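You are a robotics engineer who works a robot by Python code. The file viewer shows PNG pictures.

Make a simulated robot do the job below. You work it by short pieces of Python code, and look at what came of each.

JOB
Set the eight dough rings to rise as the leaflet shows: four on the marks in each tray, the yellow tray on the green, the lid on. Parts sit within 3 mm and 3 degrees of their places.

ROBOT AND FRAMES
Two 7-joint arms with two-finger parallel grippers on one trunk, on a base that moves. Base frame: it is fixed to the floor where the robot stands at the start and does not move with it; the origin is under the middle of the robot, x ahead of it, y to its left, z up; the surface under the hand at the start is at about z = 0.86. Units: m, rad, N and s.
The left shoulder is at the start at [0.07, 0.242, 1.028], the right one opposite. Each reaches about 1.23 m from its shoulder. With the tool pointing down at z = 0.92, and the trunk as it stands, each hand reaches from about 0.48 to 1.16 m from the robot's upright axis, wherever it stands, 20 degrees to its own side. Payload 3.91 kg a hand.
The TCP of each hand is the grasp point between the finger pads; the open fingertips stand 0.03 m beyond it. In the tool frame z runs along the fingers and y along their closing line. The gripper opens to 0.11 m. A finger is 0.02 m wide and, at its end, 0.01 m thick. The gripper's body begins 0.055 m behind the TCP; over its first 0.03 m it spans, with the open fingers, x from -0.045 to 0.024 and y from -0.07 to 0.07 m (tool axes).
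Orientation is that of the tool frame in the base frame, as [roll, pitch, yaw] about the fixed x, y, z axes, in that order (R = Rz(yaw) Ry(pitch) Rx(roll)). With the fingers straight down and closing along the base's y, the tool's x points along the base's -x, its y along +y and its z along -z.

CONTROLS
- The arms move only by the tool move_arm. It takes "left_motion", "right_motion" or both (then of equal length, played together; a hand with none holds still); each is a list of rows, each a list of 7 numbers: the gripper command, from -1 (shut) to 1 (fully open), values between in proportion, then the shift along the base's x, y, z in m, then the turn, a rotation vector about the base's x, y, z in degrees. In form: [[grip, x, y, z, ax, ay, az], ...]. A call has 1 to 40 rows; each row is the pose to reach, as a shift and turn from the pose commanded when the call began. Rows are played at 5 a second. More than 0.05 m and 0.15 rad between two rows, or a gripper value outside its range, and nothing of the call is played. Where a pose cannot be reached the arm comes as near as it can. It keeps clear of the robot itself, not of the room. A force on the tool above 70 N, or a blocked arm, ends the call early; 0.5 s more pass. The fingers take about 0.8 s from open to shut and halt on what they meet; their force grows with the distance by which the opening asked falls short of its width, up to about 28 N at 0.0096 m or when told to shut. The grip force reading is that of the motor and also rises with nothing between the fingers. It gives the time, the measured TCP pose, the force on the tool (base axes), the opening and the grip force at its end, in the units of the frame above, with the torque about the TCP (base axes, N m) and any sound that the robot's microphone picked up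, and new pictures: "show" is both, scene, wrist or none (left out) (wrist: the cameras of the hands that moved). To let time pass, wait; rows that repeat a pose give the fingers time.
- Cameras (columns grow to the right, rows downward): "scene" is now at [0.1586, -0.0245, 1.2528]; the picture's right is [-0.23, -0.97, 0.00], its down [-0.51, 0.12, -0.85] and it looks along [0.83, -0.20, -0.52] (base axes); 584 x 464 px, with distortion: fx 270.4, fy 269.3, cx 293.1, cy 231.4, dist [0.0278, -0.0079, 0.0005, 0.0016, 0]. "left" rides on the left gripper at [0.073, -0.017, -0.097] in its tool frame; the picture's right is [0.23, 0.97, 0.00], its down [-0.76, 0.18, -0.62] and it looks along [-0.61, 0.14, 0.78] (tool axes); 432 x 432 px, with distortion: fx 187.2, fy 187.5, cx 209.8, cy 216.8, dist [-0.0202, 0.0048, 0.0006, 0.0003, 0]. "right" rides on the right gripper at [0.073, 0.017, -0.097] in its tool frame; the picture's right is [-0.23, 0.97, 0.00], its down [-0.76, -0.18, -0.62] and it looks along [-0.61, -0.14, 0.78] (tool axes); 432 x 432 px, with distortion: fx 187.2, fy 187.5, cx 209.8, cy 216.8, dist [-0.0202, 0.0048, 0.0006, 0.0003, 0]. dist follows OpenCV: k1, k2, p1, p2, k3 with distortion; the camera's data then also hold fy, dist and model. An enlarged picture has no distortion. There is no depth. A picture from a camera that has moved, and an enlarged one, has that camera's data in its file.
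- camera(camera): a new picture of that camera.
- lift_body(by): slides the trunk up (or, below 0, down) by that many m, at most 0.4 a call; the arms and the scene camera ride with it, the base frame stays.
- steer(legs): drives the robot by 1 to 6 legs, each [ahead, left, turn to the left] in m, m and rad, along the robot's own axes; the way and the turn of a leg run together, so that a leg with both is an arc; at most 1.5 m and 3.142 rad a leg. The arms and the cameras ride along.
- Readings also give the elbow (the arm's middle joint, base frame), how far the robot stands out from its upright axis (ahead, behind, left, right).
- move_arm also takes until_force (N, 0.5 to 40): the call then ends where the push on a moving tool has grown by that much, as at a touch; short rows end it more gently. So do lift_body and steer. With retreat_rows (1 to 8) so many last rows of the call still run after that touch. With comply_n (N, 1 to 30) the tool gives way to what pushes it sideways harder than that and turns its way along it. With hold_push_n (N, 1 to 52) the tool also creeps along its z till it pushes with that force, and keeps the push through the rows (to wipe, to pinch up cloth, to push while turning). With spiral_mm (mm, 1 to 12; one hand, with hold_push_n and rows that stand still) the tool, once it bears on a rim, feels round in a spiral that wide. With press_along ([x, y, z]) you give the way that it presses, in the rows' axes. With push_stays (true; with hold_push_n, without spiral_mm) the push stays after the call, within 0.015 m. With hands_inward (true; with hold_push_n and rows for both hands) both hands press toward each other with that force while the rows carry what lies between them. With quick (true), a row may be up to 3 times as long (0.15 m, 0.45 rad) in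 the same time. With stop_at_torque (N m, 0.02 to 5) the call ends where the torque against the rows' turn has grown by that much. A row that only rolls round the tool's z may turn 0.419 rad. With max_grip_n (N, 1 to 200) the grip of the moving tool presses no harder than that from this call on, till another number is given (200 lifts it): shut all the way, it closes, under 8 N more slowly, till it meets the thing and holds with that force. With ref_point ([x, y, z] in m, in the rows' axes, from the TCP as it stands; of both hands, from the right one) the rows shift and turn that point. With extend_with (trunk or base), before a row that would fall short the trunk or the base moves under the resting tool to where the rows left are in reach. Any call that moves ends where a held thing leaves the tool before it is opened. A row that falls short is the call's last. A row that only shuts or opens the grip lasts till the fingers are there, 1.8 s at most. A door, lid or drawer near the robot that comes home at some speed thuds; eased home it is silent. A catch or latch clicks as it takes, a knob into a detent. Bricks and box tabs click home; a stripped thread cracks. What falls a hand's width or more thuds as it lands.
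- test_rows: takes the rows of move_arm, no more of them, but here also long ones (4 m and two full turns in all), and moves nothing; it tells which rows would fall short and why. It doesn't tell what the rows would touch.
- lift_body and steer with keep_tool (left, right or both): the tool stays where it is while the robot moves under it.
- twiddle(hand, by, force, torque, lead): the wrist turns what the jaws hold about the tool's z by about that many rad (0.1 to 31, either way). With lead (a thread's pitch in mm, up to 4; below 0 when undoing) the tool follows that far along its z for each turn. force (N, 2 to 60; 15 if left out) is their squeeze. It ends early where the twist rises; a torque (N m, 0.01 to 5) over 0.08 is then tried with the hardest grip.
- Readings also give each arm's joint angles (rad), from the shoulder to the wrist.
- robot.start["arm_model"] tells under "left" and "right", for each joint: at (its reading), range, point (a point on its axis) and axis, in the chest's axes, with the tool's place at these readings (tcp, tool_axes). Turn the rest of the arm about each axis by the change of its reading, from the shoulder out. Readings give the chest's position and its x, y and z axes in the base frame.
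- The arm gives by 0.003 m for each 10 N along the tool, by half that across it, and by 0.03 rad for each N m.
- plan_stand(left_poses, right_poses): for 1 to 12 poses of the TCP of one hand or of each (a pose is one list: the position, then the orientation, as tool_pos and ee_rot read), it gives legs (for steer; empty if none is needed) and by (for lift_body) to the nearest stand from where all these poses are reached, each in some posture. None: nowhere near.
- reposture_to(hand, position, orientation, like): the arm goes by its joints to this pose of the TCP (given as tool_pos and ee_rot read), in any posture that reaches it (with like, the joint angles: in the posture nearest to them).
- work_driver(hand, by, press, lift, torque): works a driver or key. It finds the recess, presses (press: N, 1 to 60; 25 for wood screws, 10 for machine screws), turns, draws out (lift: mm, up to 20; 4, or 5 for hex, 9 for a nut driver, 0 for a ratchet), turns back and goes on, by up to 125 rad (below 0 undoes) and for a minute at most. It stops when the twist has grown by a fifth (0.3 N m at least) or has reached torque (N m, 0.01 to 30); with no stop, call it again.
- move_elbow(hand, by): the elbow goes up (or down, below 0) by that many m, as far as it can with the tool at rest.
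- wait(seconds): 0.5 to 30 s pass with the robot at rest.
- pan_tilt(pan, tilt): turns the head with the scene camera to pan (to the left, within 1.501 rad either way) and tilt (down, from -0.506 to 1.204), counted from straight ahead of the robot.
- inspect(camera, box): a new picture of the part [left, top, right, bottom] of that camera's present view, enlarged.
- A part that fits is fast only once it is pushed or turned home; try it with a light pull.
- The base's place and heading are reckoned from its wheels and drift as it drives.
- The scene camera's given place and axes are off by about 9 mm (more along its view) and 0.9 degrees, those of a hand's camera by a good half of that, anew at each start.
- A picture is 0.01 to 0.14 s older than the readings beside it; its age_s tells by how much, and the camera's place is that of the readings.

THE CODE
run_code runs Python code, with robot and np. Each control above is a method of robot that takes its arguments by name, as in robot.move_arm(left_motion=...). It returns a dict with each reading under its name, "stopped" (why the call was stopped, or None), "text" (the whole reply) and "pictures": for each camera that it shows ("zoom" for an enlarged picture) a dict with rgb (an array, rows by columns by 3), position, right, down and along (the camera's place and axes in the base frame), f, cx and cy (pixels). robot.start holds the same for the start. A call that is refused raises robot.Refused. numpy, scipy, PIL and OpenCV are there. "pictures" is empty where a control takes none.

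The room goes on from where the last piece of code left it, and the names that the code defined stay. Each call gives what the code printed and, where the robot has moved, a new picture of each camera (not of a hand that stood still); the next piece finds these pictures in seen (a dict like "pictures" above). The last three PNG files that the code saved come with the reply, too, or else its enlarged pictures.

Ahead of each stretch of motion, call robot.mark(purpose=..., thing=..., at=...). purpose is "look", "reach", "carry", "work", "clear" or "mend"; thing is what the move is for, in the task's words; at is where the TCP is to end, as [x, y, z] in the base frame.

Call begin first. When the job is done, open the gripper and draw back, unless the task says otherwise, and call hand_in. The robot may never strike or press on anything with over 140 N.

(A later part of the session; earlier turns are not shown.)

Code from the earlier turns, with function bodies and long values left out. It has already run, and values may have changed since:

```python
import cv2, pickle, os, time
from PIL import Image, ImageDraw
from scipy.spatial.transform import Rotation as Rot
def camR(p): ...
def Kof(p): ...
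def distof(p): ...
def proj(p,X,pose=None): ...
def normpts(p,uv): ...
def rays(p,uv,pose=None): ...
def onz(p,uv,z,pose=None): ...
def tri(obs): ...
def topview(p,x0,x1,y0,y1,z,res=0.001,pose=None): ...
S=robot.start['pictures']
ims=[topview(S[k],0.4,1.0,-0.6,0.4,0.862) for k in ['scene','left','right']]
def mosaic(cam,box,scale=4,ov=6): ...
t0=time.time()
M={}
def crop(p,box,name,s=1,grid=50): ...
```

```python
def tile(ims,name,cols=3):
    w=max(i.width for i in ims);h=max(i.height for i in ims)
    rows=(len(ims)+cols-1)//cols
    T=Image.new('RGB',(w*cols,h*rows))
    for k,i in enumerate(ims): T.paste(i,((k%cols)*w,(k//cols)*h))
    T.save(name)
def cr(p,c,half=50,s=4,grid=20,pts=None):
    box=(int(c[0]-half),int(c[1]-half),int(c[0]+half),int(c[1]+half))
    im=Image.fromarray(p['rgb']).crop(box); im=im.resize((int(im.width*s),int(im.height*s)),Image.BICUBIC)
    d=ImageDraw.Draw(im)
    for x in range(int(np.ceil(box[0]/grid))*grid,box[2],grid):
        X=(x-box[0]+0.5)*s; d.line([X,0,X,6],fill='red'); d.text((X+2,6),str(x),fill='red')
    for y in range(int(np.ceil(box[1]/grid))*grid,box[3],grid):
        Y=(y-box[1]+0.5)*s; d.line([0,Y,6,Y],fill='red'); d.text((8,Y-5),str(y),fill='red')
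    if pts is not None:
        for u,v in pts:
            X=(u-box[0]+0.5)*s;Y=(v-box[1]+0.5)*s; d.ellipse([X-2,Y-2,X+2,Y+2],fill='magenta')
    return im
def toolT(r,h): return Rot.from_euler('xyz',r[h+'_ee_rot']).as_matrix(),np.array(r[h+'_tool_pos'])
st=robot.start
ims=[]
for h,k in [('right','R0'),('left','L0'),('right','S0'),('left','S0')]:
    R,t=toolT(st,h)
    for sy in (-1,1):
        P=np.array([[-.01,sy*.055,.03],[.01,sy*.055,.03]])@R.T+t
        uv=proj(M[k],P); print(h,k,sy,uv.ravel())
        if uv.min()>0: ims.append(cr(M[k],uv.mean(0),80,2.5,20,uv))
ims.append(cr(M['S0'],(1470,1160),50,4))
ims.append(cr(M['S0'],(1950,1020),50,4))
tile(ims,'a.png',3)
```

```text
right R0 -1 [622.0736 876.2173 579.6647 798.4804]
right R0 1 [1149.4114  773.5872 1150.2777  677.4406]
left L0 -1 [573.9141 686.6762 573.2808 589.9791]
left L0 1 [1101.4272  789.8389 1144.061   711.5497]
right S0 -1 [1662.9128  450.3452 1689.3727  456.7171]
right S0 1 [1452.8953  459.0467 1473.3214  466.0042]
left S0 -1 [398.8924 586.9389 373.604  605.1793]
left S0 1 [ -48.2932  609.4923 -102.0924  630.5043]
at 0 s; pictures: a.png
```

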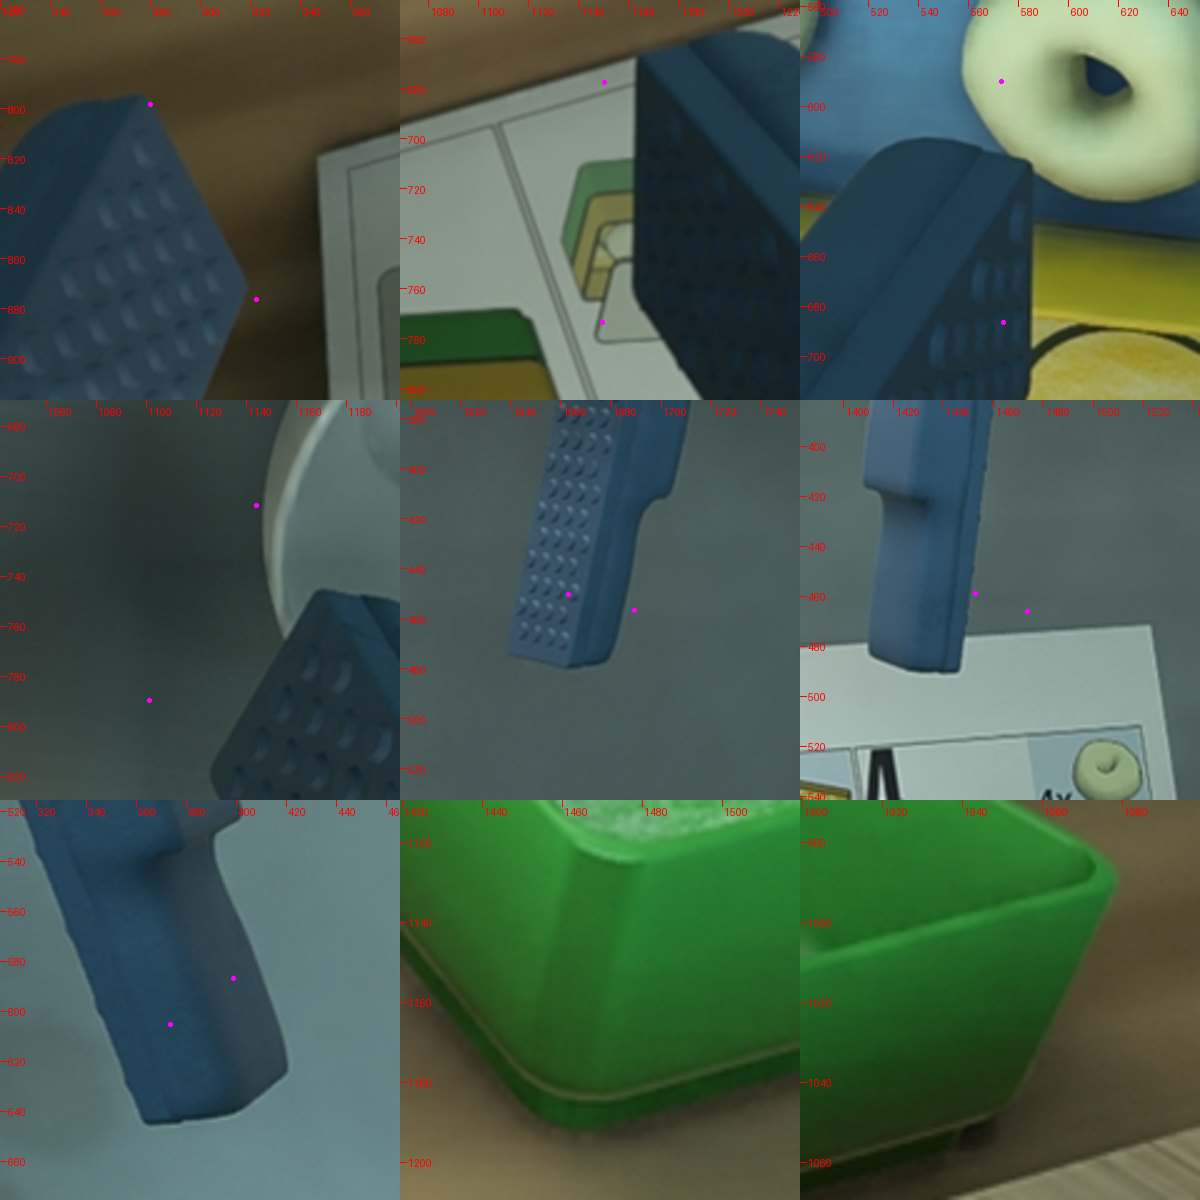

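```python
PAR={};PRI={}
def addp(n,v,sig=None,mu=None):
    PAR[n]=np.atleast_1d(np.array(v,float))
    if sig is not None: PRI[n]=(PAR[n].copy() if mu is None else np.atleast_1d(np.array(mu,float)),np.ones(len(PAR[n]))*np.array(sig,float))
addp('m_scene',np.zeros(6),[.008,.008,.012,.015,.015,.015])
addp('m_left',np.zeros(6),[.004,.004,.006,.009,.009,.009])
addp('m_right',np.zeros(6),[.004,.004,.006,.009,.009,.009])
def regview(k,sig=(.0003,.0012)):
    M[k]['Rn']=camR(M[k]); addp('v_'+k,np.zeros(6),[sig[0]]*3+[sig[1]]*3)
def rv(w): return cv2.Rodrigues(np.array(w,float))[0]
def pose(k):
    p=M[k]; d=PAR['m_'+p['cam']]+PAR.get('v_'+k,0)
    Rn=p['Rn'] if 'Rn' in p else camR(p)
    return Rn@rv(d[3:]),p['position']+Rn@d[:3]
def vdeps(k): return ['m_'+M[k]['cam'],'v_'+k]
def pj(k,X):
    p=M[k];R,t=pose(k);Y=(np.atleast_2d(X)-t)@R
    return np.c_[p['f']*Y[:,0]/Y[:,2]+p['cx'],p['f']*Y[:,1]/Y[:,2]+p['cy']]
def ry(k,uv):
    p=M[k];R,t=pose(k);uv=np.atleast_2d(np.array(uv,float))
    d=np.c_[(uv[:,0]-p['cx'])/p['f'],(uv[:,1]-p['cy'])/p['f'],np.ones(len(uv))]@R.T
    return t,d/np.linalg.norm(d,axis=1,keepdims=True)
def bz(k,uv,z):
    t,d=ry(k,uv); return t+d*((z-t[2])/d[:,2])[:,None]
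OBS={}
def solve(free=None,obs=None,iters=12,verbose=True,hub=2.0):
    ob={k:v for k,v in OBS.items() if obs is None or k in obs}
    names=[n for n in PAR if (free is None or n in free) and any(n in d for d,f in ob.values())]
    ob={k:v for k,v in ob.items() if any(n in names for n in v[0])}
    idx={};c=0
    for n in names: idx[n]=np.arange(c,c+len(PAR[n])); c+=len(PAR[n])
    for it in range(iters):
        H=np.eye(c)*1e-2;g=np.zeros(c);cost=0
        for n in names:
            if n in PRI:
                mu,s=PRI[n];H[idx[n],idx[n]]+=1/s**2;g[idx[n]]+=(PAR[n]-mu)/s**2
        for k,(deps,f) in ob.items():
            r0=f();w=1/(1+(r0/hub)**2) if it>1 or iters<4 else 1/np.maximum(1,np.abs(r0)/hub);cols=[];ii=[]
            for n in deps:
                if n in idx:
                    for j in range(len(PAR[n])):
                        PAR[n][j]+=1e-6;cols.append((f()-r0)/1e-6);PAR[n][j]-=1e-6;ii.append(idx[n][j])
            J=np.array(cols).T;H[np.ix_(ii,ii)]+=J.T@(J*w[:,None]);g[ii]+=J.T@(w*r0)
        dx=-np.linalg.solve(H,g)
        for n in names: PAR[n]=PAR[n]+dx[idx[n]]
        if np.abs(dx).max()<2e-6 and it>2: break
    C=np.sqrt(np.diag(np.linalg.inv(H)))
    global SD; SD={n:C[idx[n]] for n in names}
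    if verbose: print({k:round(float(np.sqrt(np.mean(f()**2))),2) for k,(d,f) in ob.items() if np.sqrt(np.mean(f()**2))>(verbose if verbose is not True else 0)})
def show(*ns):
    for n in ns: print(n,PAR[n],'+-',SD.get(n))
for k in M: regview(k)
def addpt(name,obs,sig=1.5):
    if 'p_'+name not in PAR:
        X,_=tri([(M[k],uv,pose(k)) for k,uv in obs.items()]); addp('p_'+name,X)
    for k,uv in obs.items():
        OBS[f'pt_{name}_{k}']=(vdeps(k)+['p_'+name],lambda k=k,uv=np.array(uv,float):(pj(k,PAR['p_'+name])[0]-uv)/sig)
addpt('matNR',{'S0':(1131,1224),'L0':(280,268)},3)
addpt('matNL',{'S0':(190,1476),'L0':(1071,390)},3)
addpt('knob',{'S0':(706,888),'L0':(687,898),'R0':(1729,696)},3)
addpt('leafBL',{'S0':(1059,948),'L0':(360,724),'R0':(1294,630)})
addpt('leafBR',{'S0':(1581,855),'R0':(647,819)})
addpt('dot1',{'S0':(1475,789),'R0':(770,872)})
addpt('dot2',{'S0':(1288,785),'R0':(1015,844)})
addpt('dot3',{'S0':(1123.5,828),'L0':(222,817)})
addp('fing',[0.01,0.0,0.03],[.0003,.0005,.0007])
def addtip(k,h,r,lst,sig=1.5):
    R,t=toolT(r,h); w=r[h+'_gripper_width']/2
    a=np.array(lst,float)
    own=M[k]['cam']==h
    def f():
        F=PAR['fing'];P=np.c_[a[:,0]*F[0],a[:,1]*(w+F[1]),np.full(len(a),F[2])]@R.T+t
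        if own:
            sv=PAR['v_'+k];PAR['v_'+k]=sv*0;uv=pj(k,P);PAR['v_'+k]=sv
        else: uv=pj(k,P)
        return ((uv-a[:,2:])/sig).ravel()
    OBS[f'tip_{h}_{k}']=((vdeps(k)[:1] if own else vdeps(k))+['fing'],f)
print(st['right_ee_rot'],st['right_tool_pos'])
addtip('R0','right',st,[(-1,-1,619,872),(1,-1,577.5,794),(-1,1,1162,763),(1,1,1163,667)])
addtip('L0','left',st,[(1,-1,585.5,622),(1,1,1169,745),(-1,1,1126,820)])
addtip('S0','right',st,[(-1,-1,1638,474.5),(1,-1,1663,480),(1,1,1446,490.5)])
addtip('S0','left',st,[(1,-1,363,645)])
solve()
show(*PAR)
```

```text
[-3.14, -0.002, -3.141] [0.6393, -0.3346, 1.2024]
{'pt_matNR_S0': 0.14, 'pt_matNR_L0': 0.13, 'pt_matNL_S0': 0.07, 'pt_matNL_L0': 0.12, 'pt_knob_S0': 0.27, 'pt_knob_L0': 0.22, 'pt_knob_R0': 0.07, 'pt_leafBL_S0': 0.16, 'pt_leafBL_L0': 0.09, 'pt_leafBL_R0': 0.04, 'pt_leafBR_S0': 0.12, 'pt_leafBR_R0': 0.11, 'pt_dot1_S0': 0.02, 'pt_dot1_R0': 0.02, 'pt_dot2_S0': 0.1, 'pt_dot2_R0': 0.08, 'pt_dot3_S0': 0.18, 'pt_dot3_L0': 0.14, 'tip_right_R0': 0.22, 'tip_left_L0': 0.25, 'tip_right_S0': 0.5, 'tip_left_S0': 0.15}
m_scene [ 0.0067 -0.0049 -0.0051  0.0099  0.0017  0.0083] +- [0.0026 0.0026 0.0013 0.0061 0.0046 0.0035]
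m_left [-0.0047 -0.0056  0.0024  0.0049  0.0067 -0.0007] +- [0.0006 0.0009 0.001  0.0055 0.0036 0.0025]
m_right [-0.0007  0.0016  0.0025  0.0036 -0.0011  0.0032] +- [0.001  0.0011 0.001  0.0067 0.0058 0.0025]
v_S0 [ 0.     -0.     -0.      0.0001  0.      0.0001] +- [0.0003 0.0003 0.0003 0.0012 0.0012 0.0012]
v_L0 [ 0.      0.      0.     -0.      0.0002  0.    ] +- [0.0003 0.0003 0.0003 0.0012 0.0012 0.0012]
v_R0 [-0.     -0.     -0.      0.0001 -0.      0.    ] +- [0.0003 0.0003 0.0003 0.0012 0.0012 0.0012]
p_matNR [ 0.519  -0.1021  0.8656] +- [0.0025 0.0018 0.004 ]
p_matNL [0.4808 0.2733 0.8668] +- [0.0022 0.0026 0.0042]
p_knob [0.8546 0.1207 0.898 ] +- [0.0046 0.0021 0.0047]
p_leafBL [ 0.7739 -0.1082  0.8646] +- [0.0033 0.0014 0.0036]
p_leafBR [ 0.8094 -0.5268  0.8636] +- [0.0044 0.0044 0.0042]
p_dot1 [ 0.8342 -0.4403  0.9188] +- [0.0043 0.0033 0.0037]
p_dot2 [ 0.833  -0.2883  0.9395] +- [0.0036 0.0018 0.0033]
p_dot3 [ 0.8143 -0.1629  0.9294] +- [0.0044 0.0019 0.0038]
fing [0.0097 0.0006 0.0299] +- [0.0001 0.0003 0.0007]
at 0 s; pictures: none, as the robot has not moved
```

```python
from scipy.ndimage import map_coordinates, gaussian_filter1d
def prof(k,uv,n,half,along=2):
    s=np.arange(-half,half+.01,0.5); im=M[k]['rgb']
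    tg=np.c_[-n[:,1],n[:,0]]; acc=0
    for a in np.linspace(-along,along,5):
        P=(uv+tg*a)[:,None,:]+n[:,None,:]*s[None,:,None]
        acc=acc+cv2.remap(im,P[...,0].astype(np.float32),P[...,1].astype(np.float32),cv2.INTER_LINEAR).astype(float)
    return s,acc/5
def peak(s,y):
    i=np.clip(np.argmax(y[:,2:-2],1)+2,1,len(s)-2);r=np.arange(len(y))
    a,b,c=y[r,i-1],y[r,i],y[r,i+1]
    den=a-2*b+c; den[np.abs(den)<1e-9]=-1e-9
    return s[i]+np.clip(0.5*(a-c)/den,-1,1)*0.5,b,i
# tray frame: u along length (about +y), v across (about +x)
def tray2w(T,u,v,z):
    c,s=np.cos(T[2]),np.sin(T[2]);u=np.atleast_1d(u)*1.;v=np.atleast_1d(v)*1.
    x=T[0]+c*v-s*u
    return np.c_[x,T[1]+s*v+c*u,np.ones(len(x))*z]
def w2tray(T,X):
    c,s=np.cos(T[2]),np.sin(T[2]);d=np.atleast_2d(X)[:,:2]-T[:2]
    return -s*d[:,0]+c*d[:,1],c*d[:,0]+s*d[:,1]
DBG={}
def addmarks(k,tn,which=(0,1,2,3),half=8,sig=1.5,N=48,mask=None):
    T=PAR[tn];pitch,rad=PAR['mk'];th=np.linspace(0,2*np.pi,N,endpoint=False);U=[];I=[];SC=[]
    for i in which:
        u0=(i-1.5)*pitch
        f=lambda r,t:pj(k,tray2w(T,u0+r*np.cos(t),r*np.sin(t),T[3]))
        uv=f(rad,th);tg=f(rad,th+.01)-uv;tg/=np.linalg.norm(tg,axis=1,keepdims=True);n=np.c_[-tg[:,1],tg[:,0]]
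        sc=np.abs(((f(rad+.001,th)-uv)*n).sum(1))*1000
        wpx=np.median(sc)*0.0024
        s,P=prof(k,uv,n,half+2*wpx);g=P[...,1]
        y=gaussian_filter1d(g,max(2,wpx*0.9),axis=1,order=2)*max(2,wpx*.9)**2
        y[:,np.abs(s)>half]=-1
        o,b,ii=peak(s,y);r=np.arange(N)
        dd=np.maximum(4,(sc*0.0024*2.2).astype(int))
        A=P[r,np.clip(ii-dd,0,len(s)-1)];B=P[r,np.clip(ii+dd,0,len(s)-1)];C=P[r,ii]
        ok=(C[:,1]<0.65*np.minimum(A[:,1],B[:,1]))&(C[:,1]>5)&(np.abs(o)<half-.6)&(np.abs(A[:,1]-B[:,1])<0.3*A[:,1])
        q=uv+n*o[:,None]
        if mask is not None: ok&=mask(q)
        if ok.sum()<4: continue
        U.append(q[ok]);I.append(np.full(ok.sum(),i));SC.append(sc[ok])
    if not U: return 0
    U=np.vstack(U);I=np.concatenate(I);SC=np.concatenate(SC)
    def res():
        T=PAR[tn];u,v=w2tray(T,bz(k,U,T[3]))
        return (np.hypot(u-(I-1.5)*PAR['mk'][0],v)-PAR['mk'][1])*SC/sig
    OBS[f'mk_{tn}_{k}']=(vdeps(k)+[tn,'mk'],res);DBG[f'mk_{tn}_{k}']=U
    return len(U)
def chroma(P,col):
    r,g,b=P[...,0],P[...,1],P[...,2]
    if col=='G': return g-(r+b)/2
    if col=='Y': return (r+g)/2-b
    if col=='W': return r
    if col=='B': return b-r
def addrim(k,tn,col,sides,half=8,sig=2.0,step=0.008,mask=None,dim='rim',thr=1.0):
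    T=PAR[tn];a,b,h=PAR[dim];U=[];SS=[];SC=[]
    for sd in sides:
        sg=1 if sd[0]=='+' else -1
        if sd[1]=='v':
            t=np.arange(-a+.015,a-.015,step);f=lambda e,t:pj(k,tray2w(T,t,t*0+sg*(b+e),T[3]+h))
        else:
            t=np.arange(-b+.015,b-.015,step/2);f=lambda e,t:pj(k,tray2w(T,t*0+sg*(a+e),t,T[3]+h))
        uv=f(0,t);tg=f(0,t+.001)-uv;tg/=np.linalg.norm(tg,axis=1,keepdims=True);n=np.c_[-tg[:,1],tg[:,0]]
        sc=((f(.001,t)-uv)*n).sum(1)*1000;n*=np.sign(sc)[:,None];sc=np.abs(sc)
        s,P=prof(k,uv,n,half);y=-gaussian_filter1d(chroma(P,col),2,axis=1,order=1)
        o,bb,ii=peak(s,y);ok=(bb>thr)&(np.abs(o)<half-1.6)&(P.sum(2).min(1)>10)
        q=uv+n*o[:,None]
        if mask is not None: ok&=mask(q)
        U.append(q[ok]);SS.append(np.tile([sg*(sd[1]=='u'),sg*(sd[1]=='v')],(ok.sum(),1)));SC.append(sc[ok])
    U=np.vstack(U);SS=np.vstack(SS);SC=np.concatenate(SC)
    if len(U)<3: return 0
    def res():
        T=PAR[tn];a,b,h=PAR[dim];u,v=w2tray(T,bz(k,U,T[3]+h))
        return (SS[:,0]*u+SS[:,1]*v-np.abs(SS[:,0])*a-np.abs(SS[:,1])*b)*SC/sig
    OBS[f'rim_{tn}_{k}']=(vdeps(k)+[tn,dim],res);DBG[f'rim_{tn}_{k}']=U
    return len(U)
def dbg(k,box=None,s=1,extra=None):
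    im=Image.fromarray(M[k]['rgb']); box=box or (0,0,im.width,im.height)
    im=im.crop(box);im=im.resize((int(im.width*s),int(im.height*s)),Image.BICUBIC);d=ImageDraw.Draw(im)
    L=[(U,'red') for n,U in DBG.items() if n.endswith('_'+k)]
    if extra is not None: L.append((extra,'cyan'))
    for U,c in L:
        for u,v in U:
            X=(u-box[0]+.5)*s;Y=(v-box[1]+.5)*s;d.ellipse([X-1,Y-1,X+1,Y+1],fill=c)
    return im
g=bz('R0',[(431,466),(568,404),(717,336),(882,263)],0.868);print(g)
y=bz('L0',[(630,730),(752,744),(872,756)],0.871);print(y)
def initT(a,b,c,z):
    d=b-a;return [c[0],c[1],np.arctan2(-d[0],d[1]),z]
addp('G',initT(g[0],g[3],g.mean(0),.868));addp('Y',initT(y[0],y[2],(y[0]+y[1])/2,.871));addp('mk',[0.08,0.033])
for hf in (14,8):
    print(addmarks('R0','G',half=hf),addmarks('S0','G',half=hf),addmarks('L0','Y',(1,2,3),half=hf),addmarks('S0','Y',half=hf),addmarks('R0','Y',(0,1),half=hf))
    solve(verbose=0.5)
show('G','Y','mk','m_scene','m_left','m_right')
for a,b in [((1360,997),(1029,375)),((1467,1126),(962,16)),((1979,988),(222,390)),((1818,897),(398,630))]:
    X,e=tri([(M['S0'],a,pose('S0')),(M['R0'],b,pose('R0'))]);print(X,e,w2tray(PAR['G'],X))
```

```text
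[[ 0.5836 -0.5458  0.868 ]
 [ 0.5752 -0.4659  0.868 ]
 [ 0.5667 -0.3864  0.868 ]
 [ 0.5589 -0.3065  0.868 ]]
[[0.7333 0.0678 0.871 ]
 [0.726  0.1478 0.871 ]
 [0.7171 0.2285 0.871 ]]
192 110 133 72 65
{}
192 118 135 84 77
{}
G [ 0.5731 -0.4253  0.1006  0.8712] +- [0.0012 0.0009 0.002  0.0012]
Y [0.7256 0.1082 0.1009 0.8798] +- [0.0014 0.0006 0.0022 0.0015]
mk [0.0797 0.0324] +- [0.0002 0.0001]
m_scene [ 0.0059 -0.0039 -0.0042  0.0125  0.003   0.0096] +- [0.0014 0.0015 0.0008 0.0033 0.0025 0.0019]
m_left [-0.0046 -0.0058  0.0018  0.003   0.0063 -0.0011] +- [0.0005 0.0007 0.0008 0.0036 0.0025 0.0019]
m_right [-0.001   0.0019  0.0018  0.0045  0.0001  0.0053] +- [0.0004 0.0007 0.0007 0.0038 0.0024 0.0017]
[ 0.61   -0.2534  0.9114] [0.0, 0.0] (array([0.1673]), array([0.054]))
[ 0.5021 -0.2646  0.9074] [0.0013, 0.0013] (array([0.1671]), array([-0.0546]))
[ 0.5345 -0.5946  0.9099] [0.0003, 0.0003] (array([-0.1645]), array([-0.0554]))
[ 0.6442 -0.5837  0.9097] [0.0007, 0.0007] (array([-0.1647]), array([0.0548]))
at 0 s; pictures: none, as the robot has not moved
```

```python
addp('rim',[0.168,0.057,0.039])
for hf in (12,7):
    print(addrim('R0','G','G',['+v','-v','+u','-u'],hf),addrim('S0','G','G',['+v','-u'],hf),
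      addrim('L0','Y','Y',['+v','+u'],hf,mask=lambda q:q[:,0]>545),addrim('S0','Y','Y',['+v','+u','-u'],hf,mask=lambda q:np.abs(q[:,0]-706)>28),addrim('R0','Y','Y',['+v'],hf))
    solve(verbose=0.3)
show('G','Y','mk','rim','m_scene','m_left','m_right','p_matNR','p_matNL','p_leafBL','p_leafBR','p_knob')
dbg('R0',(200,0,1768,850),0.8).save('a.png');dbg('S0',(300,850,2000,1200),0.9).save('b.png')
```

```text
120 60 51 77 17
{'pt_knob_L0': 0.35, 'tip_right_R0': 0.34, 'tip_right_S0': 0.41, 'mk_Y_R0': 0.47}
122 61 52 79 17
{'pt_knob_L0': 0.35, 'tip_right_R0': 0.34, 'tip_right_S0': 0.41, 'mk_Y_R0': 0.47}
G [ 0.5723 -0.4252  0.1001  0.8714] +- [0.0008 0.0008 0.0018 0.0011]
Y [0.725  0.1083 0.1005 0.8793] +- [0.0011 0.0005 0.0021 0.0014]
mk [0.0797 0.0323] +- [0.0002 0.0001]
rim [0.1694 0.0573 0.0378] +- [0.0004 0.0002 0.0002]
m_scene [ 0.0061 -0.0048 -0.0046  0.0104  0.0028  0.0089] +- [0.0012 0.0013 0.0007 0.0028 0.0022 0.0017]
m_left [-0.0047 -0.0056  0.0018  0.0047  0.0069 -0.0007] +- [0.0005 0.0007 0.0008 0.0031 0.0024 0.0019]
m_right [-0.0008  0.0022  0.0019  0.0071 -0.0006  0.0051] +- [0.0004 0.0006 0.0007 0.0026 0.0021 0.0016]
p_matNR [ 0.5186 -0.1019  0.8663] +- [0.0016 0.0015 0.0027]
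p_matNL [0.4806 0.2725 0.8679] +- [0.0017 0.0017 0.0027]
p_leafBL [ 0.7728 -0.1078  0.8658] +- [0.0014 0.0007 0.0018]
p_leafBR [ 0.8068 -0.5253  0.8652] +- [0.0025 0.0022 0.0028]
p_knob [0.8535 0.1204 0.8995] +- [0.0024 0.0017 0.0023]
at 0 s; pictures: a.png, b.png
```

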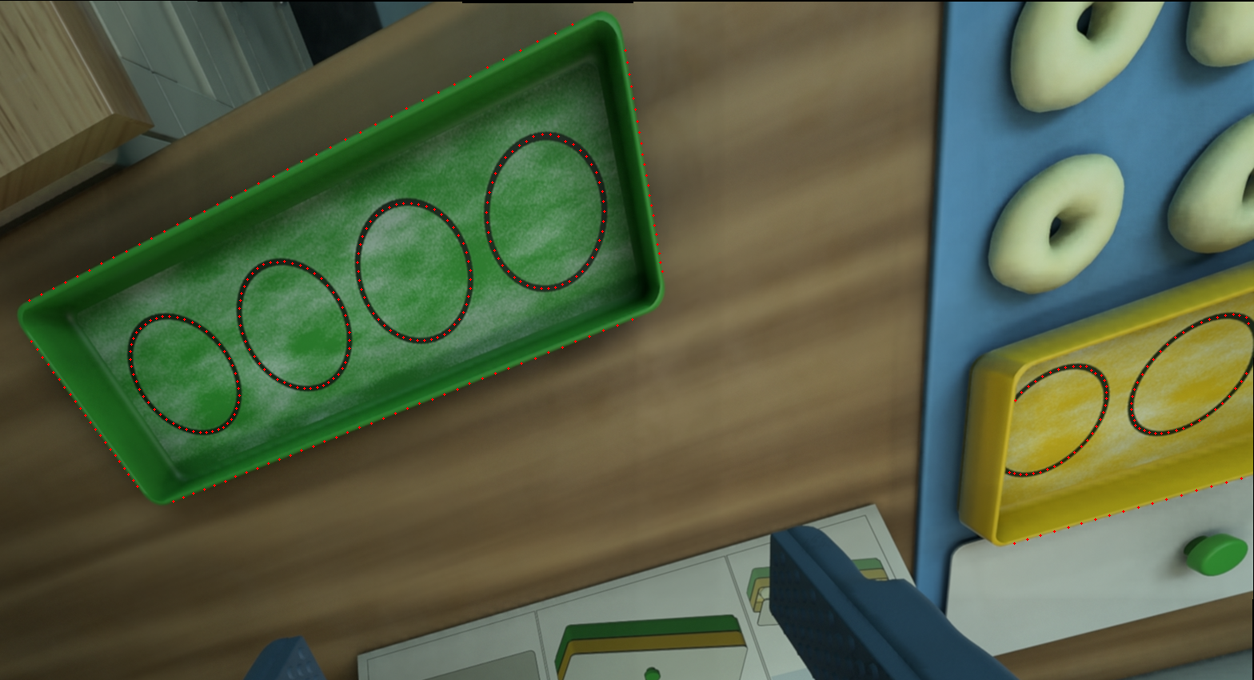

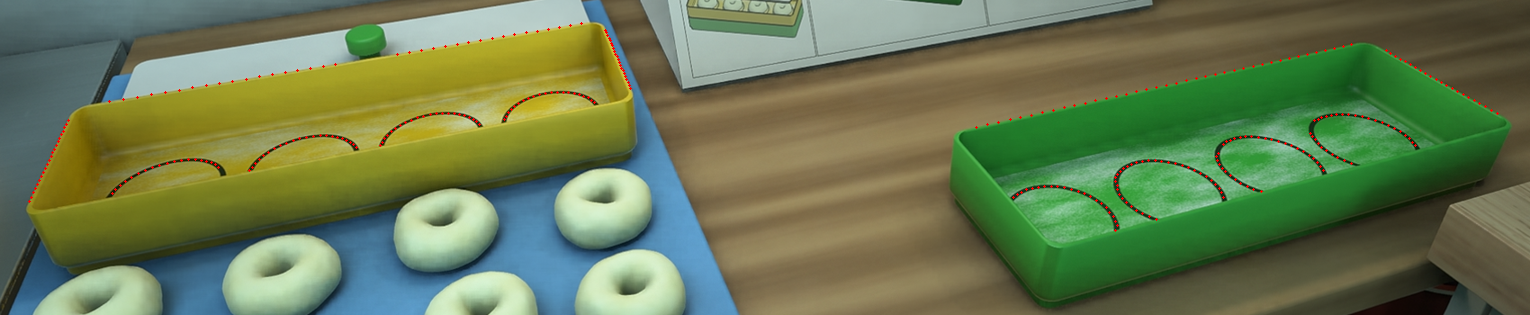

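```python
addp('tor',[0.0175,0.012,0.012],[.003,.003,.003])
def tor_sil(k,c,N=48,Rr=np.eye(3)):
    Rm,ra,rb=PAR['tor']
    a,b=np.meshgrid(np.linspace(0,2*np.pi,180,endpoint=False),np.linspace(-np.pi/2,np.pi/2,45))
    P=np.c_[((Rm+ra*np.cos(b))*np.cos(a)).ravel(),((Rm+ra*np.cos(b))*np.sin(a)).ravel(),(rb*np.sin(b)).ravel()]@Rr.T+c
    q=pj(k,P);th=np.linspace(0,2*np.pi,N,endpoint=False);n=np.c_[np.cos(th),np.sin(th)]
    return q[np.argmax(q@n.T,0)],n
def ring_edges(k,c,half=10,mask=None,N=48,feat=None,thr=2.0):
    uv,n=tor_sil(k,c,N)
    s,P=prof(k,uv,n,half);F=P[...,0] if feat is None else feat(P)
    y=-gaussian_filter1d(F,2,axis=1,order=1)
    o,b,ii=peak(s,y);q=uv+n*o[:,None]
    ok=(b>thr)&(np.abs(o)<half-1.6)&(P.sum(2).min(1)>10)
    if mask is not None: ok&=mask(q)
    return q[ok],n[ok]
def ring_res(k,q,n,c):
    t,d=ry(k,q);_,d2=ry(k,q+np.c_[-n[:,1],n[:,0]]);_,d3=ry(k,q+n)
    m=np.cross(d,d2);m/=np.linalg.norm(m,axis=1,keepdims=True);m*=np.sign((m*d3).sum(1))[:,None]
    Rm,ra,rb=PAR['tor'];h=np.hypot(m[:,0],m[:,1])
    return m@(c-t)+Rm*h+np.sqrt((ra*h)**2+(rb*m[:,2])**2)
def addring(k,rn,half=10,mask=None,sig=0.0012,**kw):
    q,n=ring_edges(k,PAR[rn],half,mask,**kw)
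    if len(q)<8: return 0
    OBS[f'rg_{rn}_{k}']=(vdeps(k)+[rn,'tor'],lambda:ring_res(k,q,n,PAR[rn])/sig);DBG[f'rg_{rn}_{k}']=q
    return len(q)
cl=[(405,378),(574,425),(779,433),(954,456),(440,544),(612,586),(768,584),(924,612)]
cs=[(1001,1180),(834,1206),(597,1281),(363,1340),(970,1081),(795,1105),(613,1161),(407,1199)]
for i in range(8):
    X,e=tri([(M['L0'],cl[i],pose('L0')),(M['S0'],cs[i],pose('S0'))]);addp(f'r{i}',X)
for hf in (14,8):
    for i in range(8):
        addring('L0',f'r{i}',hf,mask=lambda q:~((q[:,0]<590)&(q[:,1]>608)));addring('S0',f'r{i}',hf)
    addring('R0','r4',hf)
    solve(verbose=0.4)
show(*[f'r{i}' for i in range(8)],'tor','G','Y')
dbg('L0',(280,260,1100,960),1).save('a.png');dbg('S0',(250,1000,1100,1450),1).save('b.png')
```

```text
{'tip_right_S0': 0.43, 'mk_Y_R0': 0.47, 'rg_r0_L0': 0.45, 'rg_r0_S0': 0.43, 'rg_r1_L0': 0.43, 'rg_r2_L0': 0.44, 'rg_r3_L0': 0.5, 'rg_r5_L0': 0.5, 'rg_r5_S0': 0.46, 'rg_r6_L0': 0.45, 'rg_r7_L0': 0.56, 'rg_r4_R0': 0.42}
{'tip_right_R0': 0.4, 'tip_right_S0': 0.42, 'mk_Y_R0': 0.47, 'rg_r0_L0': 0.45, 'rg_r0_S0': 0.43, 'rg_r1_L0': 0.43, 'rg_r2_L0': 0.44, 'rg_r3_L0': 0.5, 'rg_r5_L0': 0.49, 'rg_r5_S0': 0.46, 'rg_r6_L0': 0.45, 'rg_r7_L0': 0.65, 'rg_r4_R0': 0.42}
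r0 [ 0.5497 -0.0445  0.8802] +- [0.0008 0.0004 0.0012]
r1 [0.5522 0.0338 0.8802] +- [0.0008 0.0004 0.0011]
r2 [0.5318 0.1341 0.8803] +- [0.0009 0.0005 0.0011]
r3 [0.5229 0.2229 0.8804] +- [0.0009 0.0006 0.0012]
r4 [ 0.6295 -0.0367  0.88  ] +- [0.0009 0.0004 0.0012]
r5 [0.6326 0.0558 0.8798] +- [0.0009 0.0004 0.0012]
r6 [0.6114 0.1418 0.8801] +- [0.0009 0.0005 0.0012]
r7 [0.6068 0.2317 0.8802] +- [0.001  0.0007 0.0012]
tor [0.02   0.0094 0.0125] +- [0.0017 0.0017 0.0009]
G [ 0.5723 -0.425   0.0996  0.8715] +- [0.0008 0.0007 0.0018 0.0011]
Y [0.7253 0.1083 0.1003 0.8795] +- [0.0011 0.0005 0.002  0.0014]
at 0 s; pictures: a.png, b.png
```

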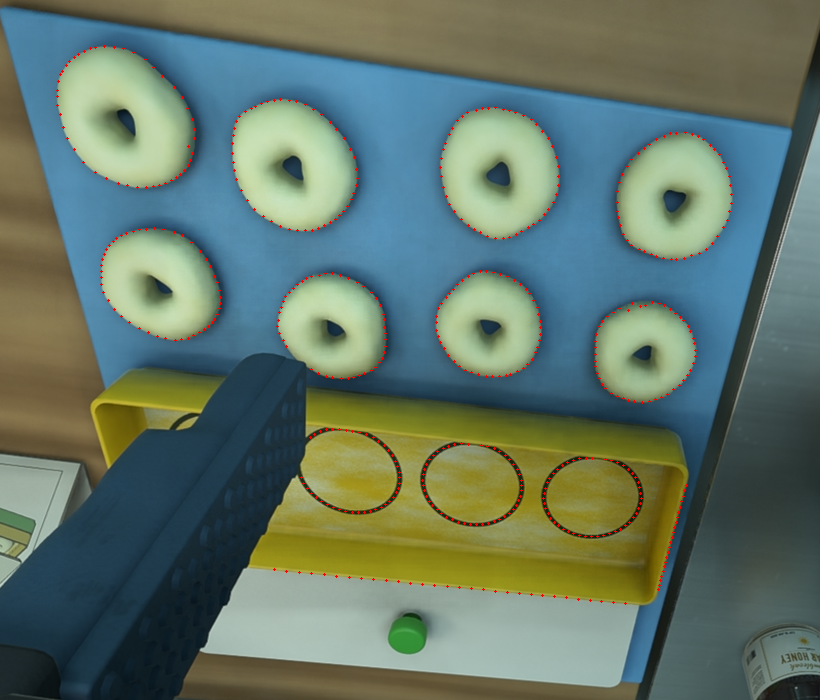

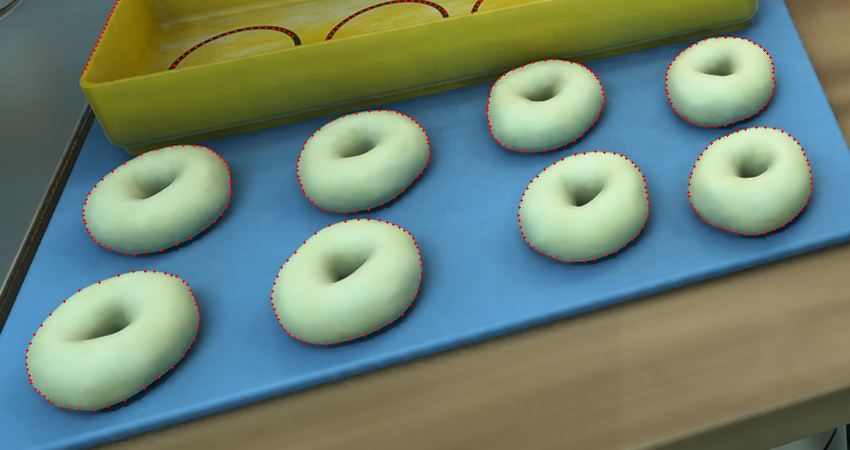

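```python
def T2(**o): return tri([(M[k],uv,pose(k)) for k,uv in o.items()])
print('table corner',T2(S0=(108,1690),L0=(1120,208)),T2(S0=(450,892),L0=(907,992)))
print('counter',T2(S0=(1911,1078),R0=(345,143)))
print('leaflet top',tri([(M['S0'],(985,507),pose('S0')),(M['S0'],(985,507),(pose('S0')[0],pose('S0')[1]+1e-3))]) if 0 else '')
R0=Rot.from_euler('xyz',[np.pi,0,np.pi])
def Ryaw(deg): return Rot.from_euler('z',deg,degrees=True)*R0
last=robot.start
def cur(h='right'): return np.array(last[h+'_tool_pos']),Rot.from_euler('xyz',last[h+'_ee_rot'])
def gcmd(w): return float(np.clip(w/0.055-1,-1,1))
def row(p,R,w,h='right'):
    p0,Rc=cur(h);return [gcmd(w)]+[float(x) for x in np.array(p)-p0]+[float(x) for x in (R*Rc.inv()).as_rotvec(degrees=True)]
mk=tray2w(PAR['G'],(np.arange(4)-1.5)*PAR['mk'][0],np.zeros(4),0.905);print(mk)
for ya,yb in [(-39.3,-84.3),(50.7,95.7)]:
    rows=[row([.55,-.0445,.90],Ryaw(ya),.08),row(mk[0],Ryaw(ya),.08),row([.63,.056,.90],Ryaw(ya),.08),row([.67,.10,.92],Ryaw(yb),.08),row([.517,-.43,.96],Ryaw(yb),.08),row([.523,.223,.90],Ryaw(ya),.08),row([.853,.12,.91],Ryaw(ya),.08)]
    r=robot.test_rows(right_motion=rows,left_motion=[[1,0,0.27,0,0,0,0]]*len(rows));print(ya,r['text'])
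```

```text
table corner (array([0.4087, 0.2672, 0.8601]), [0.0002, 0.0002]) (array([0.9717, 0.3239, 0.8601]), [0.001, 0.001])
counter (array([ 0.4787, -0.494 ,  0.9093]), [0.0006, 0.0006])
leaflet top 
[[ 0.5842 -0.544   0.905 ]
 [ 0.5763 -0.4647  0.905 ]
 [ 0.5684 -0.3854  0.905 ]
 [ 0.5604 -0.3061  0.905 ]]
-39.3 every row is in reach
50.7 right hand would fall short: row 2, 3, 4, 5, 6 (row 2: joint 7 at its end (1 is at the shoulder); short by 0.201 m and 0.0 rad; another posture of the arm reaches the last pose; with extend_with the robot looks for a place from which the rows are in reach)
at 0 s; pictures: scene
```

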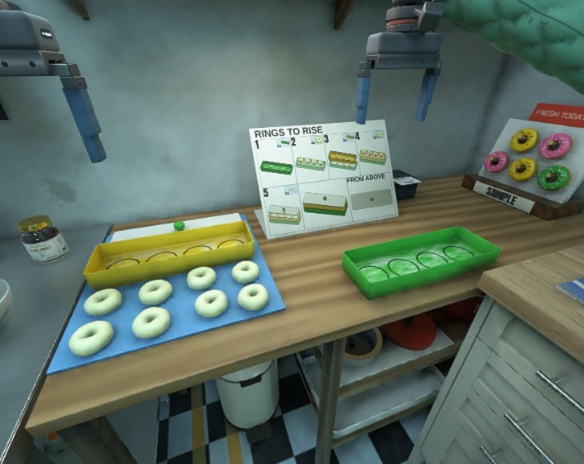

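```python
from scipy.spatial.transform import Slerp
def curve(pts,blend=0.05):
    pts=[np.array(p,float) for p in pts];out=[pts[0]]
    for i in range(1,len(pts)-1):
        a,b,c=pts[i-1],pts[i],pts[i+1];la,lc=np.linalg.norm(a-b),np.linalg.norm(c-b)
        bl=blend[i-1] if hasattr(blend,'__len__') else blend
        p=b+(a-b)/la*min(bl,la*.5);q=b+(c-b)/lc*min(bl,lc*.5)
        for t in np.linspace(0,1,15): out.append((1-t)**2*p+2*t*(1-t)*b+t*t*q)
    out.append(pts[-1]);out=np.array(out)
    s=np.r_[0,np.cumsum(np.linalg.norm(np.diff(out,axis=0),axis=1))]
    return out,s
def timing(L,vmax,acc,nmin=2):
    ta=min(vmax/acc,np.sqrt(max(L,1e-9)/acc));v=acc*ta;T=2*ta+(L-v*ta)/v
    n=max(nmin,int(np.ceil(T*5)));t=np.arange(1,n+1)/n*T
    s=np.where(t<ta,.5*acc*t*t,np.where(t<T-ta,.5*v*ta+v*(t-ta),L-.5*acc*(T-t)**2))
    return np.clip(s/max(L,1e-9),0,1)
WID={'right':0.11,'left':0.11}
def plan(pts,R=None,w=None,h='right',vmax=0.22,acc=0.3,blend=0.05,rspan=(0,1),wspan=(0,1),nmin=2):
    p0,Rc=cur(h);R=Rc if R is None else R;w0=WID[h];w=w0 if w is None else w
    C,s=curve([p0]+list(pts),blend)
    sl=Slerp([0,1],Rot.concatenate([Rc,R]));ang=(R*Rc.inv()).magnitude()
    while True:
        f=timing(s[-1],vmax,acc,nmin);fr=np.clip((f-rspan[0])/(rspan[1]-rspan[0]),0,1)
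        if np.diff(np.r_[0,fr]).max()*ang<0.14: break
        nmin=len(f)+1
    fw=np.clip((f-wspan[0])/(wspan[1]-wspan[0]),0,1)
    return [row([np.interp(a*s[-1],s,C[:,j]) for j in range(3)],sl(b),w0+(w-w0)*c,h) for a,b,c in zip(f,fr,fw)]
def rep(r,h='right'):
    print('t',r['t'],'stopped',r['stopped'],'pos',r[h+'_tool_pos'],'rot',r[h+'_ee_rot'],'F',r[h+'_ft_force'],'T',r[h+'_ft_torque'],'w',r[h+'_gripper_width'],'gf',r[h+'_finger_force'],'elb',r[h+'_elbow'])
    for l in r['text'].split('\n'):
        if not l.startswith(('t:','left_','right_','trunk','robot x','stands','chest','head')): print('  |',l)
def go(rows,left=None,**kw):
    global last
    a=dict(right_motion=rows)
    if left is not None: a['left_motion']=left
    r=robot.move_arm(**a,**kw);last=r;WID['right']=(rows[-1][0]+1)*0.055;rep(r);return r
RD=Ryaw(-39.3)
tgt=[PAR['r0'][0],PAR['r0'][1],0.955]
rows=plan([[tgt[0],tgt[1],1.02],tgt],RD,0.08,blend=0.12,rspan=(0,.85),wspan=(0.1,0.6))
n=len(rows);f=(1-np.cos(np.pi*np.arange(1,n+1)/n))/2
lrows=[[1,0,float(0.26*a),0,0,0,0] for a in f]
print(n,robot.test_rows(right_motion=rows,left_motion=lrows)['text'])
robot.mark(purpose='reach',thing='first dough ring',at=[float(tgt[0]),float(tgt[1]),0.901])
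r=go(rows,lrows);print(r['text'])
```

```text
13 every row is in reach
t 3.7 stopped None pos [0.5495, -0.0433, 0.9574] rot [-3.142, 0.005, 2.458] F [-0.2, 0.4, -0.6] T [-0.03, 0.0, 0.04] w 0.0802 gf 0.1 elb [0.4828, -0.5403, 1.2167]
  | left joints allow a turn about the tool's z of: [3.84, -2.094]
  | right joints allow a turn about the tool's z of: [4.363, -2.094]
t: 3.7
left_tool_pos: [0.5125, 0.4364, 1.1995]
left_ee_rot: [3.14, -0.001, -3.141]
left_ft_force: [-0.4, 0.2, 0.2]
left_ft_torque: [-0.01, 0.01, -0.02]
left_gripper_width: 0.1101
left_finger_force: 0.1
left_joint angles: [2.416, 1.292, -1.731, 2.063, 2.108, -2.019, 0.878]
left_elbow: [0.1996, 0.7529, 1.1587]
right_tool_pos: [0.5495, -0.0433, 0.9574]
right_ee_rot: [-3.142, 0.005, 2.458]
right_ft_force: [-0.2, 0.4, -0.6]
right_ft_torque: [-0.03, 0.0, 0.04]
right_gripper_width: 0.0802
right_finger_force: 0.1
right_joint angles: [2.021, 0.646, -1.773, 2.232, -1.253, 1.417, -0.93]
right_elbow: [0.4828, -0.5403, 1.2167]
left joints allow a turn about the tool's z of: [3.84, -2.094]
right joints allow a turn about the tool's z of: [4.363, -2.094]
trunk travel left (down, up): [-0.473, 0.467]
robot x, y, heading: [0.0005, 0.0006, -0.001]
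stands out: [0.607, 0.27, 0.841, 0.621]
chest position: [0.0067, 0.0037, 1.0265]
chest axes: [[1.0, 0.0, -0.0072], [-0.0001, 1.0, -0.0022], [0.0072, 0.0022, 1.0]]
head pan, tilt: [-0.234, 0.543]
at 4 s; pictures: scene, right, left
```

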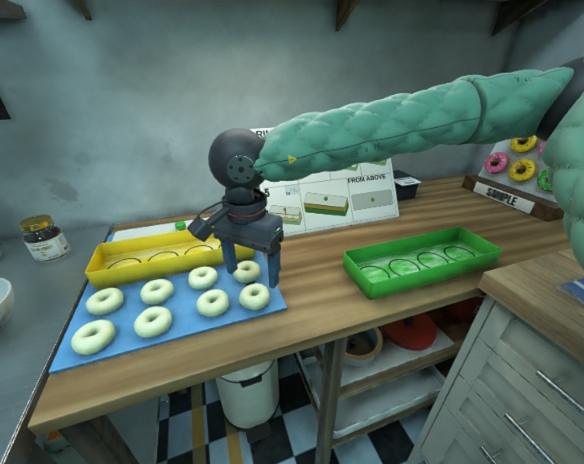

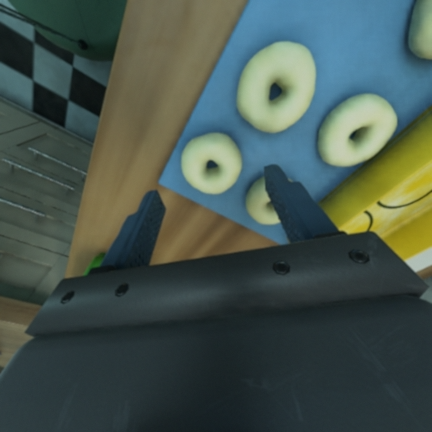

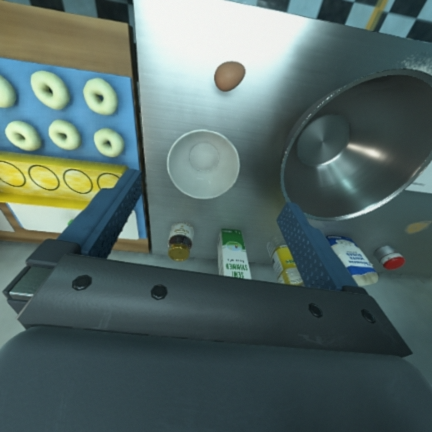

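```python
M['R1']=mosaic('right',[110,20,432,260],3);regview('R1')
M['S1']=mosaic('scene',[40,190,520,380],4);regview('S1')
M['L1']=mosaic('left',[0,50,200,260],4);regview('L1')
for k,rr in [('R0',st),('R1',last)]:
    R,t=toolT(rr,'right');print(k,(M[k]['position']-t)@R,(R.T@M[k]['Rn']).T.ravel())
R,t=toolT(st,'right');MNT=(R.T@M['R0']['Rn'],(M['R0']['position']-t)@R)
def tool_of(p):
    R=camR(p)@MNT[0].T;return R,np.array(p['position'])-R@MNT[1]
R,t=tool_of(M['R1']);print(t,Rot.from_matrix(R).as_euler('xyz'))
for hf in (16,10):
    print([addring('R1',f'r{i}',hf) for i in (0,1,5)],[addring('S1',f'r{i}',hf) for i in (0,1,2,3,5,6,7)],[addring('L1',f'r{i}',hf) for i in (2,3,5,6,7)])
    print(addmarks('S1','G',half=hf),addmarks('S1','Y',(1,2,3),half=hf),addmarks('L1','Y',(1,2),half=hf),addrim('S1','G','G',['+v','-u'],hf))
    solve(verbose=0.55)
show(*[f'r{i}' for i in range(8)],'tor','G','Y','mk','rim','m_right','m_scene','v_R1','v_S1','v_L1','v_R0')
dbg('R1').save('a.png')
```

```text
R0 [ 0.0741  0.0168 -0.0972] [-0.2272  0.9738 -0.0017 -0.7609 -0.1786 -0.6238 -0.6078 -0.1404  0.7816]
R1 [ 0.0738  0.0162 -0.097 ] [-0.2277  0.9737 -0.0001 -0.7614 -0.1781 -0.6234 -0.607  -0.1419  0.7819]
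[ 0.5491 -0.0441  0.9571] [-3.1405  0.0041  2.4575]
[48, 48, 48] [48, 48, 48, 48, 48, 48, 48] [48, 48, 48, 48, 48]
117 66 94 61
{'tip_left_S0': 0.91, 'rg_r7_L0': 0.69, 'rg_r6_L1': 0.64}
[48, 48, 48] [48, 48, 48, 48, 48, 48, 48] [48, 48, 48, 48, 48]
119 65 94 61
{'tip_left_S0': 0.92, 'rg_r7_L0': 0.69, 'rg_r6_L1': 0.65}
r0 [ 0.5502 -0.0443  0.8788] +- [0.0005 0.0003 0.0009]
r1 [0.5528 0.0342 0.8787] +- [0.0005 0.0003 0.0009]
r2 [0.532  0.1347 0.8791] +- [0.0005 0.0003 0.0009]
r3 [0.5233 0.2239 0.8788] +- [0.0005 0.0003 0.0009]
r4 [ 0.63   -0.0364  0.8789] +- [0.0005 0.0003 0.001 ]
r5 [0.6332 0.0563 0.8785] +- [0.0005 0.0003 0.0009]
r6 [0.6118 0.1425 0.8787] +- [0.0005 0.0003 0.0009]
r7 [0.6069 0.2326 0.8792] +- [0.0006 0.0003 0.0009]
tor [0.0209 0.0086 0.0122] +- [0.0014 0.0014 0.0007]
G [ 0.5729 -0.4257  0.1004  0.8705] +- [0.0006 0.0006 0.0014 0.0009]
Y [0.7259 0.109  0.1009 0.8785] +- [0.0006 0.0003 0.0016 0.001 ]
mk [0.0799 0.0324] +- [0.0001 0.0001]
rim [0.1698 0.0574 0.038 ] +- [0.0003 0.0001 0.0002]
m_right [-0.0009  0.002   0.0019  0.0055 -0.0003  0.0052] +- [0.0003 0.0006 0.0007 0.0023 0.0017 0.0014]
m_scene [ 0.0065 -0.0039 -0.005   0.0114  0.0019  0.0089] +- [0.0008 0.0011 0.0006 0.0019 0.0015 0.0012]
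v_R1 [-0.      0.0001 -0.0001 -0.0002 -0.      0.0002] +- [0.0003 0.0003 0.0003 0.0011 0.0011 0.0011]
v_S1 [-0.      0.      0.0001  0.0001 -0.      0.    ] +- [0.0003 0.0003 0.0002 0.0009 0.0009 0.0009]
v_L1 [-0.0002 -0.      0.      0.0007 -0.0006  0.0003] +- [0.0003 0.0003 0.0003 0.001  0.001  0.001 ]
v_R0 [ 0.      0.0001 -0.     -0.0002 -0.0001  0.0002] +- [0.0003 0.0003 0.0003 0.0011 0.0011 0.0011]
at 4 s; pictures: a.png
```

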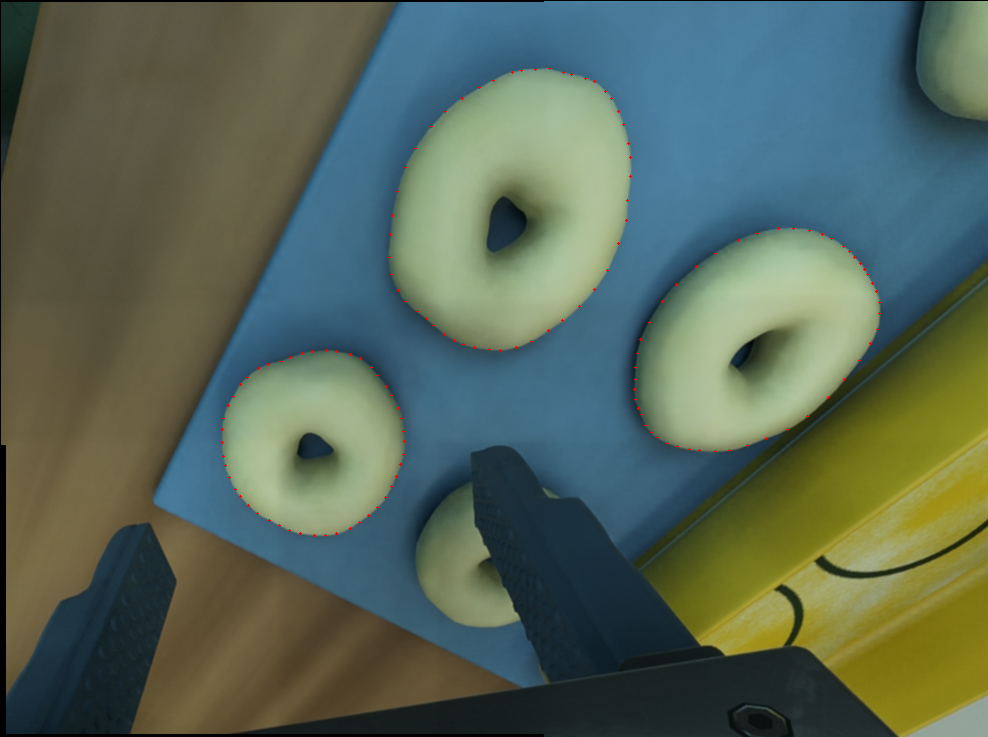

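```python
def mount(h):
    a=np.arctan2(0.017,0.073)*(1 if h=='right' else -1);s,c=0.6232,0.7821
    R=Rot.from_euler('z',a).as_matrix()@np.array([[0,1,0],[-c,0,-s],[-s,0,c]]).T
    U,_,V=np.linalg.svd(R);return U@V,np.array([0.0731,0.017*np.sign(a),-0.0972])
def tool_of(p,h='right'):
    m=mount(h);R=camR(p)@m[0].T;return R,np.array(p['position'])-R@m[1]
def fake(p,h,w):
    R,t=tool_of(p,h);return {h+'_ee_rot':Rot.from_matrix(R).as_euler('xyz'),h+'_tool_pos':t,h+'_gripper_width':w}
fr,fl=fake(M['R0'],'right',.11),fake(M['L0'],'left',.11);print(fr,fl,fake(M['R1'],'right',.08))
addtip('R0','right',fr,[(-1,-1,619,872),(1,-1,577.5,794),(-1,1,1162,763),(1,1,1163,667)])
addtip('L0','left',fl,[(1,-1,585.5,622),(1,1,1169,745),(-1,1,1126,820)])
addtip('S0','right',fr,[(-1,-1,1638,474.5),(1,-1,1663,480),(1,1,1446,490.5)])
addtip('S0','left',fl,[(1,-1,363,645)])
solve(verbose=0.55);show('r0','G','Y','mk','rim','m_right','fing','v_R1','v_S1','v_L1','v_R0')
tgt=[float(PAR['r0'][0]),float(PAR['r0'][1]),0.902]
robot.mark(purpose='reach',thing='first dough ring',at=tgt)
rows=plan([tgt],RD,vmax=0.1,acc=0.2)
rows.append([-1]+rows[-1][1:])
r=go(rows,max_grip_n=4)
```

```text
{'right_ee_rot': array([-3.1415, -0.0009, -3.1414]), 'right_tool_pos': array([ 0.6384, -0.3347,  1.2024]), 'right_gripper_width': 0.11} {'left_ee_rot': array([ 3.1408, -0.001 , -3.1415]), 'left_tool_pos': array([0.514 , 0.1737, 1.1998]), 'left_gripper_width': 0.11} {'right_ee_rot': array([3.1412, 0.0052, 2.457 ]), 'right_tool_pos': array([ 0.5484, -0.0436,  0.9572]), 'right_gripper_width': 0.08}
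{'tip_left_S0': 2.0, 'rg_r7_L0': 0.69, 'rg_r6_L1': 0.65}
r0 [ 0.5498 -0.0443  0.8789] +- [0.0005 0.0003 0.0009]
G [ 0.5719 -0.4256  0.0989  0.8705] +- [0.0006 0.0006 0.0014 0.0009]
Y [0.7256 0.1088 0.0994 0.8784] +- [0.0006 0.0003 0.0016 0.001 ]
mk [0.0799 0.0324] +- [0.0001 0.0001]
rim [0.1698 0.0574 0.0379] +- [0.0003 0.0001 0.0002]
m_right [-0.001   0.0014  0.0016  0.0056 -0.0014  0.0063] +- [0.0003 0.0006 0.0007 0.0023 0.0017 0.0014]
fing [0.0098 0.0007 0.0299] +- [0.0001 0.0002 0.0007]
v_R1 [-0.0001  0.0003  0.     -0.0008 -0.0002  0.0003] +- [0.0003 0.0003 0.0003 0.0011 0.0011 0.0011]
v_S1 [-0.      0.      0.0001  0.0001 -0.      0.    ] +- [0.0003 0.0003 0.0002 0.0009 0.0009 0.0009]
v_L1 [-0.0002 -0.      0.      0.0005 -0.0006  0.0003] +- [0.0003 0.0003 0.0003 0.001  0.001  0.001 ]
v_R0 [ 0.      0.0001 -0.      0.0001 -0.      0.0002] +- [0.0003 0.0003 0.0003 0.0011 0.0011 0.0011]
t 9.1 stopped None pos [0.5511, -0.0443, 0.9012] rot [3.141, -0.005, 2.453] F [-0.2, -0.7, -0.3] T [0.0, 0.03, 0.03] w 0.0363 gf 2.2 elb [0.4968, -0.5381, 1.1886]
  | right joints allow a turn about the tool's z of: [4.363, -2.094]
at 9 s; pictures: scene, right
```

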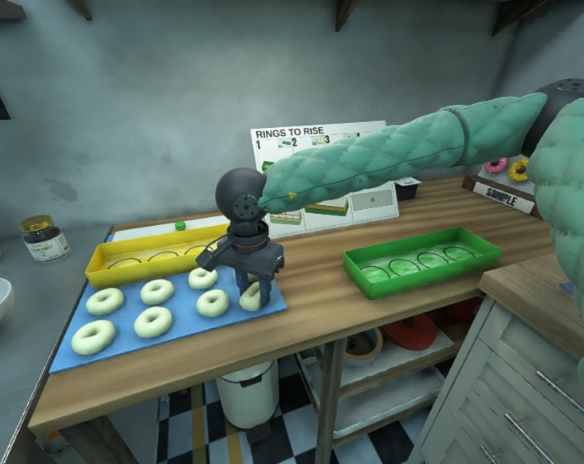

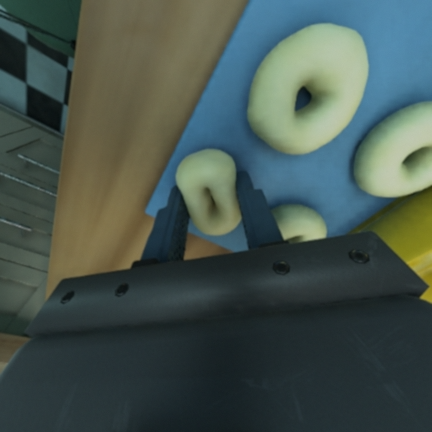

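```python
robot.mark(purpose='mend',thing='first dough ring',at=tgt)
r=go([[gcmd(0.051),0,0,0,0,0,0]])
M['R2']=mosaic('right',[140,120,284,264],3);regview('R2')
M['S2']=mosaic('scene',[205,255,300,330],6);regview('S2')
tile([Image.fromarray(M[k]['rgb']) for k in ('R2','S2')],'a.png',2)
```

```text
t 9.6 stopped None pos [0.5509, -0.0442, 0.901] rot [-3.141, -0.005, 2.453] F [0.2, -0.4, -0.3] T [0.0, 0.0, 0.0] w 0.0514 gf 0.1 elb [0.4968, -0.5381, 1.1886]
  | right joints allow a turn about the tool's z of: [4.363, -2.094]
at 10 s; pictures: scene, right, a.png
```

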